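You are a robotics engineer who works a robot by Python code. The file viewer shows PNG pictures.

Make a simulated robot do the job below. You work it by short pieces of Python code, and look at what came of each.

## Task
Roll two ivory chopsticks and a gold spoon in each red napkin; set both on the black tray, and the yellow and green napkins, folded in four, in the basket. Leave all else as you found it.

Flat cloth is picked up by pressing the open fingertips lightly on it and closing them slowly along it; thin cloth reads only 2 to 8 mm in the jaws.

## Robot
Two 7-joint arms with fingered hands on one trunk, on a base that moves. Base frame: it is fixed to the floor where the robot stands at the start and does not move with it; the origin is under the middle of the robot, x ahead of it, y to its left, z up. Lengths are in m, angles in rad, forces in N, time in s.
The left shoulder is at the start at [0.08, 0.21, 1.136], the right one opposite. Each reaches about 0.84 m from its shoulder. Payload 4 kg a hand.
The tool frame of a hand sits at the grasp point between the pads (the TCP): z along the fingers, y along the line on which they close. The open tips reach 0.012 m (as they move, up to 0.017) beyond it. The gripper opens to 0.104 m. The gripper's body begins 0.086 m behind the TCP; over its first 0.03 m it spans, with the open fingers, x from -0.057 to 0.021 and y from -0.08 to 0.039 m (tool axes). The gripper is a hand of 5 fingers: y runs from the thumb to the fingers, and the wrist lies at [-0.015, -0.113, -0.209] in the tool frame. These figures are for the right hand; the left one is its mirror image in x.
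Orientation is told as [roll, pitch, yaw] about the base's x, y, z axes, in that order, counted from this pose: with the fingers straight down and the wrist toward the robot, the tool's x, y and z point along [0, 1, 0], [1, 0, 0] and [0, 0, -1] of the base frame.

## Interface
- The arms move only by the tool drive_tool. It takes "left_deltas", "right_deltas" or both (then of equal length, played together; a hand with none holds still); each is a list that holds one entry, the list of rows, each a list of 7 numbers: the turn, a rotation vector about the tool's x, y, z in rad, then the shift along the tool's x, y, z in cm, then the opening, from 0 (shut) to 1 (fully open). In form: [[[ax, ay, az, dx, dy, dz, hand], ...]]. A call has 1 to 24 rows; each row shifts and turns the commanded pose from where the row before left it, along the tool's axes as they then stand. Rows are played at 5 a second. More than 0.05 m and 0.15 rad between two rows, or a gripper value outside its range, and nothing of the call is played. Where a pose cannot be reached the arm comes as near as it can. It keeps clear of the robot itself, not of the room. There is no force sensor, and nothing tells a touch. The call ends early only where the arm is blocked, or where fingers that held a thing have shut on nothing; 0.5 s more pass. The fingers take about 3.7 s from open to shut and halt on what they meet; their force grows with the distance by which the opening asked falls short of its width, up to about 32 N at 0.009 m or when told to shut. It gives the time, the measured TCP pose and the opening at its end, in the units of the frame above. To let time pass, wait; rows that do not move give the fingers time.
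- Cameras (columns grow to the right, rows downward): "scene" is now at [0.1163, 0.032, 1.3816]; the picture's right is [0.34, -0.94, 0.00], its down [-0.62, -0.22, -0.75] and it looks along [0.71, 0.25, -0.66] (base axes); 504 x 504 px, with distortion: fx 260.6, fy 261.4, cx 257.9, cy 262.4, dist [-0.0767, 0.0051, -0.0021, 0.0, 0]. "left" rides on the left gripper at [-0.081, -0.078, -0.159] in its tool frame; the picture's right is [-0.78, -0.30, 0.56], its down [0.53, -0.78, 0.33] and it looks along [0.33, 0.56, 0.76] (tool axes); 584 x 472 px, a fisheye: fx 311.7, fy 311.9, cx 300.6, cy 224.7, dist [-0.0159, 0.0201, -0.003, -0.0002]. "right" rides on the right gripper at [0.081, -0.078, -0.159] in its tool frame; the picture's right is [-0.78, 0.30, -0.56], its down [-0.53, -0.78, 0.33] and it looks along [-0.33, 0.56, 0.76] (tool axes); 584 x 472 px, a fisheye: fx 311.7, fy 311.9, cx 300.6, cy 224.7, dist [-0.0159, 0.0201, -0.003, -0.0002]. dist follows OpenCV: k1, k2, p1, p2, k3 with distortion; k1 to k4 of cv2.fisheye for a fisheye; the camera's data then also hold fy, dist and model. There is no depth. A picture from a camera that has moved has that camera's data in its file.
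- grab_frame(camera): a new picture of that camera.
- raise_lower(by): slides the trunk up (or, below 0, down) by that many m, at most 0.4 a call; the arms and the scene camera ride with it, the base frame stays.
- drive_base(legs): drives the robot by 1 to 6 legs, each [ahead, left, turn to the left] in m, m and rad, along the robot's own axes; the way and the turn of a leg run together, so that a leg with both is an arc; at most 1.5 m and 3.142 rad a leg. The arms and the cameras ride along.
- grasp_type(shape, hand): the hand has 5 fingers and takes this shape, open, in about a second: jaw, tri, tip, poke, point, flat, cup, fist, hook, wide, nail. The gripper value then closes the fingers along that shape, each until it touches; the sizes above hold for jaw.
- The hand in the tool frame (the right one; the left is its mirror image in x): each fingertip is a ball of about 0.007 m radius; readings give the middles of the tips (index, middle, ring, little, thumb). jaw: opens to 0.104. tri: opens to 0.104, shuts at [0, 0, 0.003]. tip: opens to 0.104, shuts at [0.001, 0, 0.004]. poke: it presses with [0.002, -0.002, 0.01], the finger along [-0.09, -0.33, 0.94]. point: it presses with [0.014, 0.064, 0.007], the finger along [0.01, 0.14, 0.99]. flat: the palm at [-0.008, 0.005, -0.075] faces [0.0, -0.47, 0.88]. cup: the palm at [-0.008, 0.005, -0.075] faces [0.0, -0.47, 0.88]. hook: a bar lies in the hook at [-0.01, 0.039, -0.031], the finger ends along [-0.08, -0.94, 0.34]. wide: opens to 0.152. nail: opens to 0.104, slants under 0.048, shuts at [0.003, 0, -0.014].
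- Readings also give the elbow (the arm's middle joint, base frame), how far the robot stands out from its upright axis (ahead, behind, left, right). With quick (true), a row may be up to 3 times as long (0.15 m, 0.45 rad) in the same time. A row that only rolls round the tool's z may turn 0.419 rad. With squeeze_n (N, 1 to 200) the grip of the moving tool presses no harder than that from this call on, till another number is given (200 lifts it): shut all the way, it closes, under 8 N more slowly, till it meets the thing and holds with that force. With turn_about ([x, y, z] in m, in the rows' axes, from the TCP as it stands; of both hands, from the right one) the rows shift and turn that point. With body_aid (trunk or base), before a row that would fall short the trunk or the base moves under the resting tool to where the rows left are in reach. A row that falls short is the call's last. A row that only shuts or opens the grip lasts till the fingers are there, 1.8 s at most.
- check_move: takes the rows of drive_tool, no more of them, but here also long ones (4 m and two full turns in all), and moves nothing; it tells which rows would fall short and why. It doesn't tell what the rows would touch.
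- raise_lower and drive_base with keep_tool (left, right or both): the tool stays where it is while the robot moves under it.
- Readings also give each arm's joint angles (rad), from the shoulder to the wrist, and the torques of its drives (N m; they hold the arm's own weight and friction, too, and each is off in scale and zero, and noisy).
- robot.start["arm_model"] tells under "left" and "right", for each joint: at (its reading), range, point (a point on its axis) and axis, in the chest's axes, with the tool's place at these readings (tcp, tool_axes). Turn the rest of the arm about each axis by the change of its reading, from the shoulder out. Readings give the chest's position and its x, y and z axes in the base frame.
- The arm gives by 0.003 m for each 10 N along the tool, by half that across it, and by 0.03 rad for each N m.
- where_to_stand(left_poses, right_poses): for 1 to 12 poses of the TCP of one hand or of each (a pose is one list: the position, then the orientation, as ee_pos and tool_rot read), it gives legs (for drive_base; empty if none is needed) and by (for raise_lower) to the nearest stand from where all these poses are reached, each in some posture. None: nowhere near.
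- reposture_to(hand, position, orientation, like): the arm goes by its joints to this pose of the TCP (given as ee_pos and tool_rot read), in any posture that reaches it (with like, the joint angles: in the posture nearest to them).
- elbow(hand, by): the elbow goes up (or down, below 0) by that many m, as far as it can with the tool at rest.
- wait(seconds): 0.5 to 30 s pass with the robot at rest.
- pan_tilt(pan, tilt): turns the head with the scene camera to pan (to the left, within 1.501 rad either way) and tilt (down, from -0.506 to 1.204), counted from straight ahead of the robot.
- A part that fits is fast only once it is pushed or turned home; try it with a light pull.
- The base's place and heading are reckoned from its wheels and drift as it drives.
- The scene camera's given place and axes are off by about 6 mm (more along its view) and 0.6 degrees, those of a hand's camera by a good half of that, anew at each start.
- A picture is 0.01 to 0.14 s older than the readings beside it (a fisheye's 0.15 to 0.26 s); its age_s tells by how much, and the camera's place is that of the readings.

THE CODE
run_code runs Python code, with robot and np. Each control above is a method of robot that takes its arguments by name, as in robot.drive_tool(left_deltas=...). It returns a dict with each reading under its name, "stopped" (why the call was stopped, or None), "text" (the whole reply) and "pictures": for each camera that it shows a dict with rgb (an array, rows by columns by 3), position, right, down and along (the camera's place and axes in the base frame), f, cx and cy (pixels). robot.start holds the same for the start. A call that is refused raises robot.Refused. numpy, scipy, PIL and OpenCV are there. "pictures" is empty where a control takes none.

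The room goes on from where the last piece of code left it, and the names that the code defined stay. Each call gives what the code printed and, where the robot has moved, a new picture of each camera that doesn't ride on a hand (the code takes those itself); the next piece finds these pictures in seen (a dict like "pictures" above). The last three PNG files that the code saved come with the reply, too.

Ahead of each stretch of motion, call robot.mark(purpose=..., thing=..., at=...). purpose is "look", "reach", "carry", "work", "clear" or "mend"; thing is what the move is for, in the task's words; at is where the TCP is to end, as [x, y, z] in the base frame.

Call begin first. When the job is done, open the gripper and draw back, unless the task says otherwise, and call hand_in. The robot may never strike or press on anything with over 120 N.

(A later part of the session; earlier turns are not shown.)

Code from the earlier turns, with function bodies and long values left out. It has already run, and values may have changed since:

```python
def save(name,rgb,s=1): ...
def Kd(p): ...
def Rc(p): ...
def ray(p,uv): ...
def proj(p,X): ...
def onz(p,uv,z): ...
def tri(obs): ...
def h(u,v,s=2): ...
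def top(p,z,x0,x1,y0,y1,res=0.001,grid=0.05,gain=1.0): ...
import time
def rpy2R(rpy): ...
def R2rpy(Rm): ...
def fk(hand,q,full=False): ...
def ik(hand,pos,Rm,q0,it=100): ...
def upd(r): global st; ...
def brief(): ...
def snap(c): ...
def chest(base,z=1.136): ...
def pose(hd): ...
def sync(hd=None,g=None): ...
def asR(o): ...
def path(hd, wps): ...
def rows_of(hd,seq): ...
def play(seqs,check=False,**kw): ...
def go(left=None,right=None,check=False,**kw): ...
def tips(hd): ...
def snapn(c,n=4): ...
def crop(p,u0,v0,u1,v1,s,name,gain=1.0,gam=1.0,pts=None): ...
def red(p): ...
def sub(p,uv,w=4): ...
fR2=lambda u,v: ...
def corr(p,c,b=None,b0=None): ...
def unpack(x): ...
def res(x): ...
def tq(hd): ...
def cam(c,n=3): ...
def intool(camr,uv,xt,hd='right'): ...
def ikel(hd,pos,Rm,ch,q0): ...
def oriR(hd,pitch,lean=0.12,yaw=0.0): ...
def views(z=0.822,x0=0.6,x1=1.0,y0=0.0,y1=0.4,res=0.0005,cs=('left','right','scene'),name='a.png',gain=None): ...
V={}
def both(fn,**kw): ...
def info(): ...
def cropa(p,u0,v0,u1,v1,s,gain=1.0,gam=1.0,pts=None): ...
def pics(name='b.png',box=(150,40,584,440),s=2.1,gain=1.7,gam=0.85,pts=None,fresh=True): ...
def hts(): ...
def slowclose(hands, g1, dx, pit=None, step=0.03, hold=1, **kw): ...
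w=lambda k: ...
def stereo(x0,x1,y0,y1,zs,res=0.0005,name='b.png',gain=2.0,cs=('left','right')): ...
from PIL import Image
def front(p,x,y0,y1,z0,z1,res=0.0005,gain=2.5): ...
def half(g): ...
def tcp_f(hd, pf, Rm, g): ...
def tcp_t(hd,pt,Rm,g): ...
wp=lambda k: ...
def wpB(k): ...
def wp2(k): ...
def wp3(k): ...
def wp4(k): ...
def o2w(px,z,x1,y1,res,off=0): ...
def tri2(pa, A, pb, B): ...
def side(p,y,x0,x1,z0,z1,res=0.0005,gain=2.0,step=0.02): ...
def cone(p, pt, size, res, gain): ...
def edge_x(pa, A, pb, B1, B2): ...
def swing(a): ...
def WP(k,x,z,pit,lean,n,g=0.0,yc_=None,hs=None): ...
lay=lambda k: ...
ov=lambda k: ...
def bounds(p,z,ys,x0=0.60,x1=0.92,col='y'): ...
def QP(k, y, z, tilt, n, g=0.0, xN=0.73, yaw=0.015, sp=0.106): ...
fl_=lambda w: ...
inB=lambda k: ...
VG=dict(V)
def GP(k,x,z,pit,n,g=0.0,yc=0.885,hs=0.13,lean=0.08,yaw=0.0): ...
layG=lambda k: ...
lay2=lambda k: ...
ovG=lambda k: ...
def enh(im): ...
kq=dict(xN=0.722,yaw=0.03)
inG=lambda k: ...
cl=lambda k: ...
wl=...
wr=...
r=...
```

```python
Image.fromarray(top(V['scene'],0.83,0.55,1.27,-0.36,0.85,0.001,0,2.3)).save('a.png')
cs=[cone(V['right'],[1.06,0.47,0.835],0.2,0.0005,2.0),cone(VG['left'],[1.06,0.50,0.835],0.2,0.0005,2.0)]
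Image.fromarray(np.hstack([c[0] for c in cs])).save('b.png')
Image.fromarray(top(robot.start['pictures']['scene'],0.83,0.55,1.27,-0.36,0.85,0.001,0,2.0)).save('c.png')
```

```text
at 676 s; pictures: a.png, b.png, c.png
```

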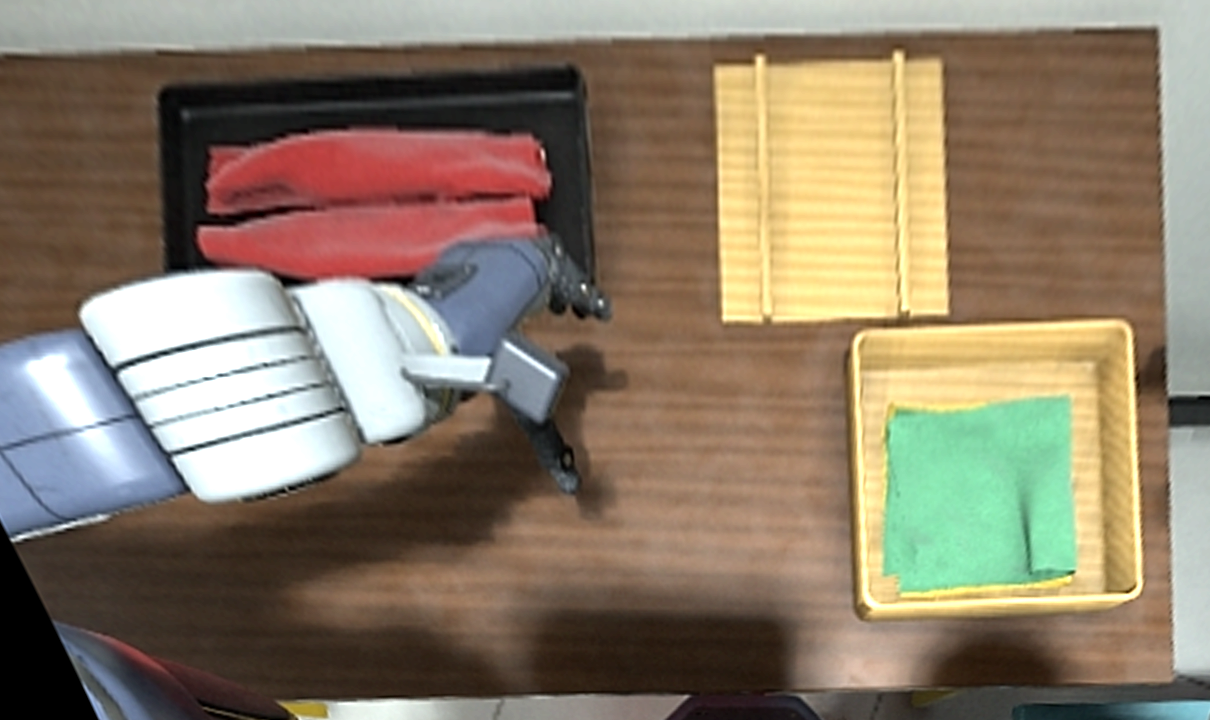

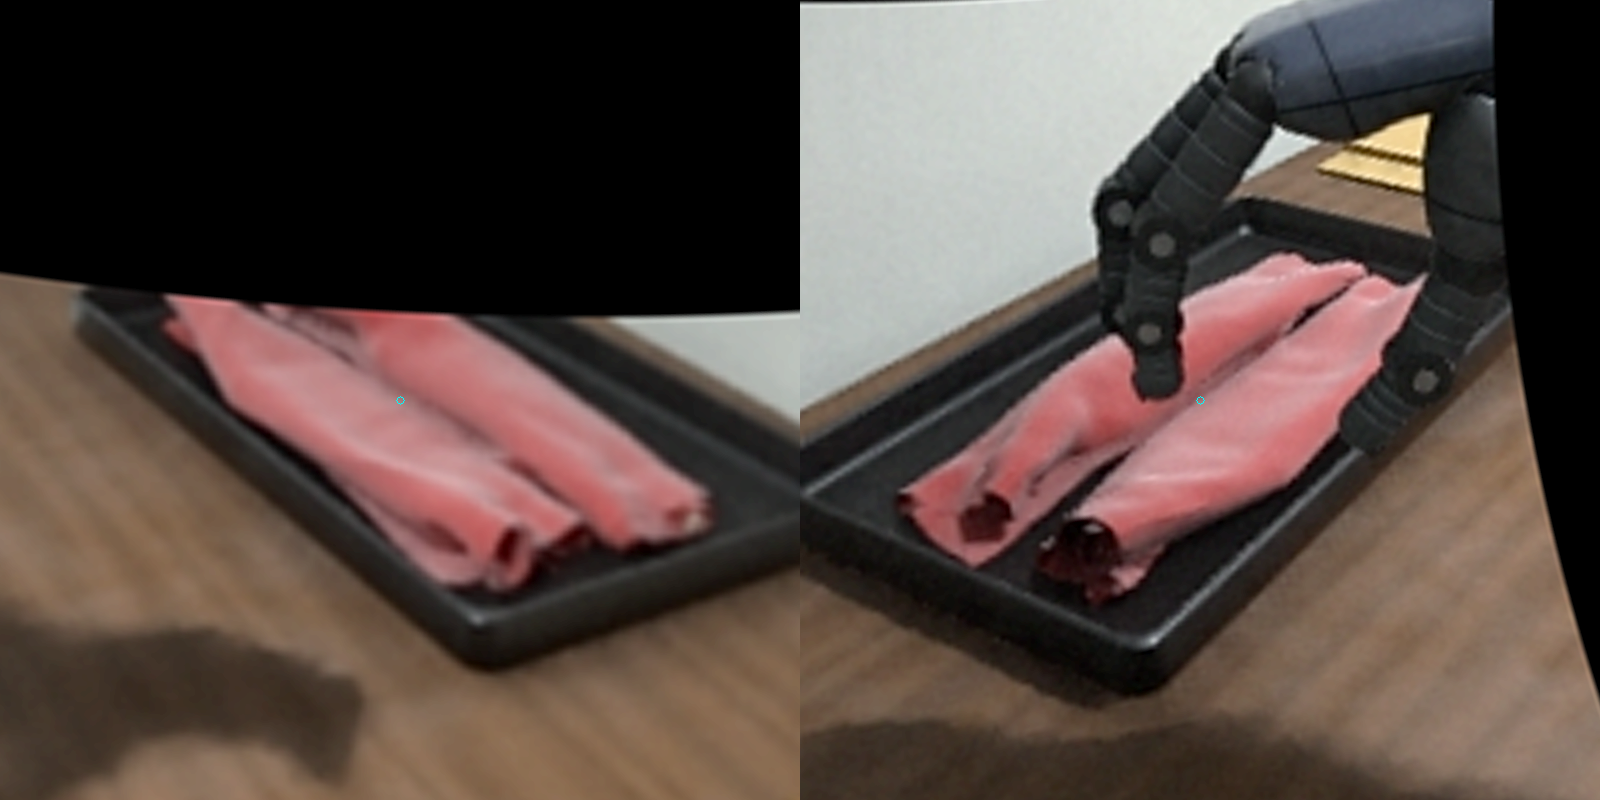

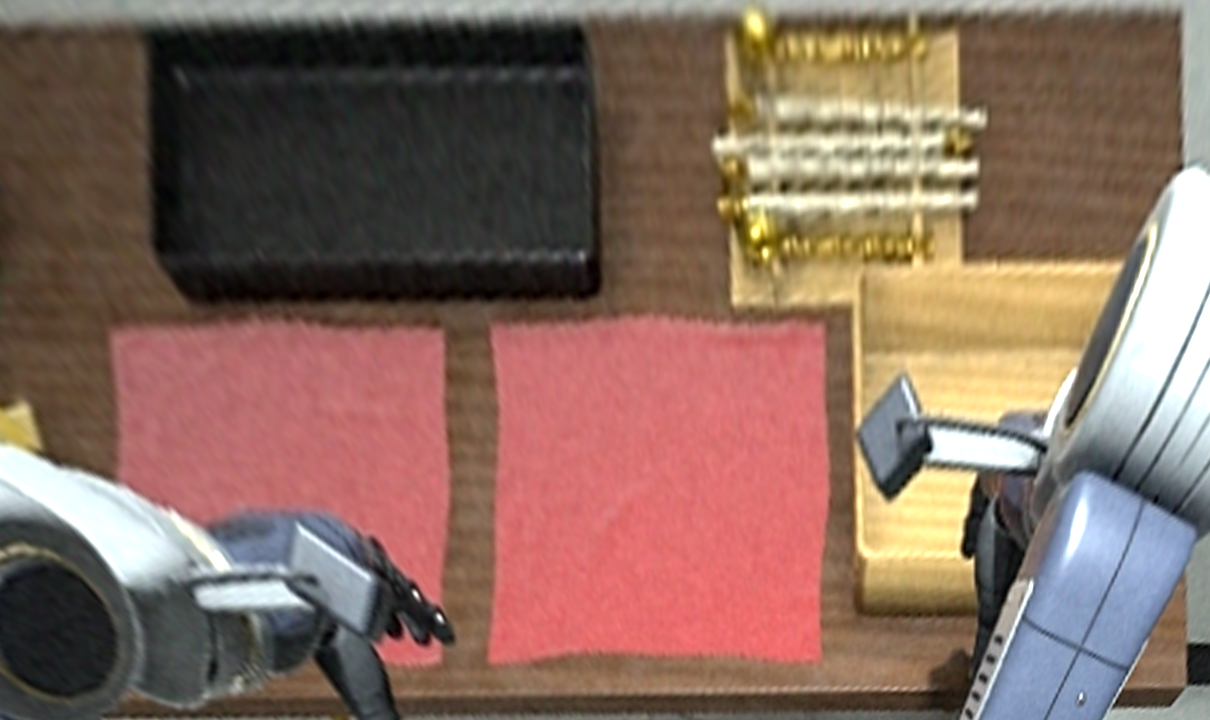

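Request:
hand_in()

```text
Handed in.
```

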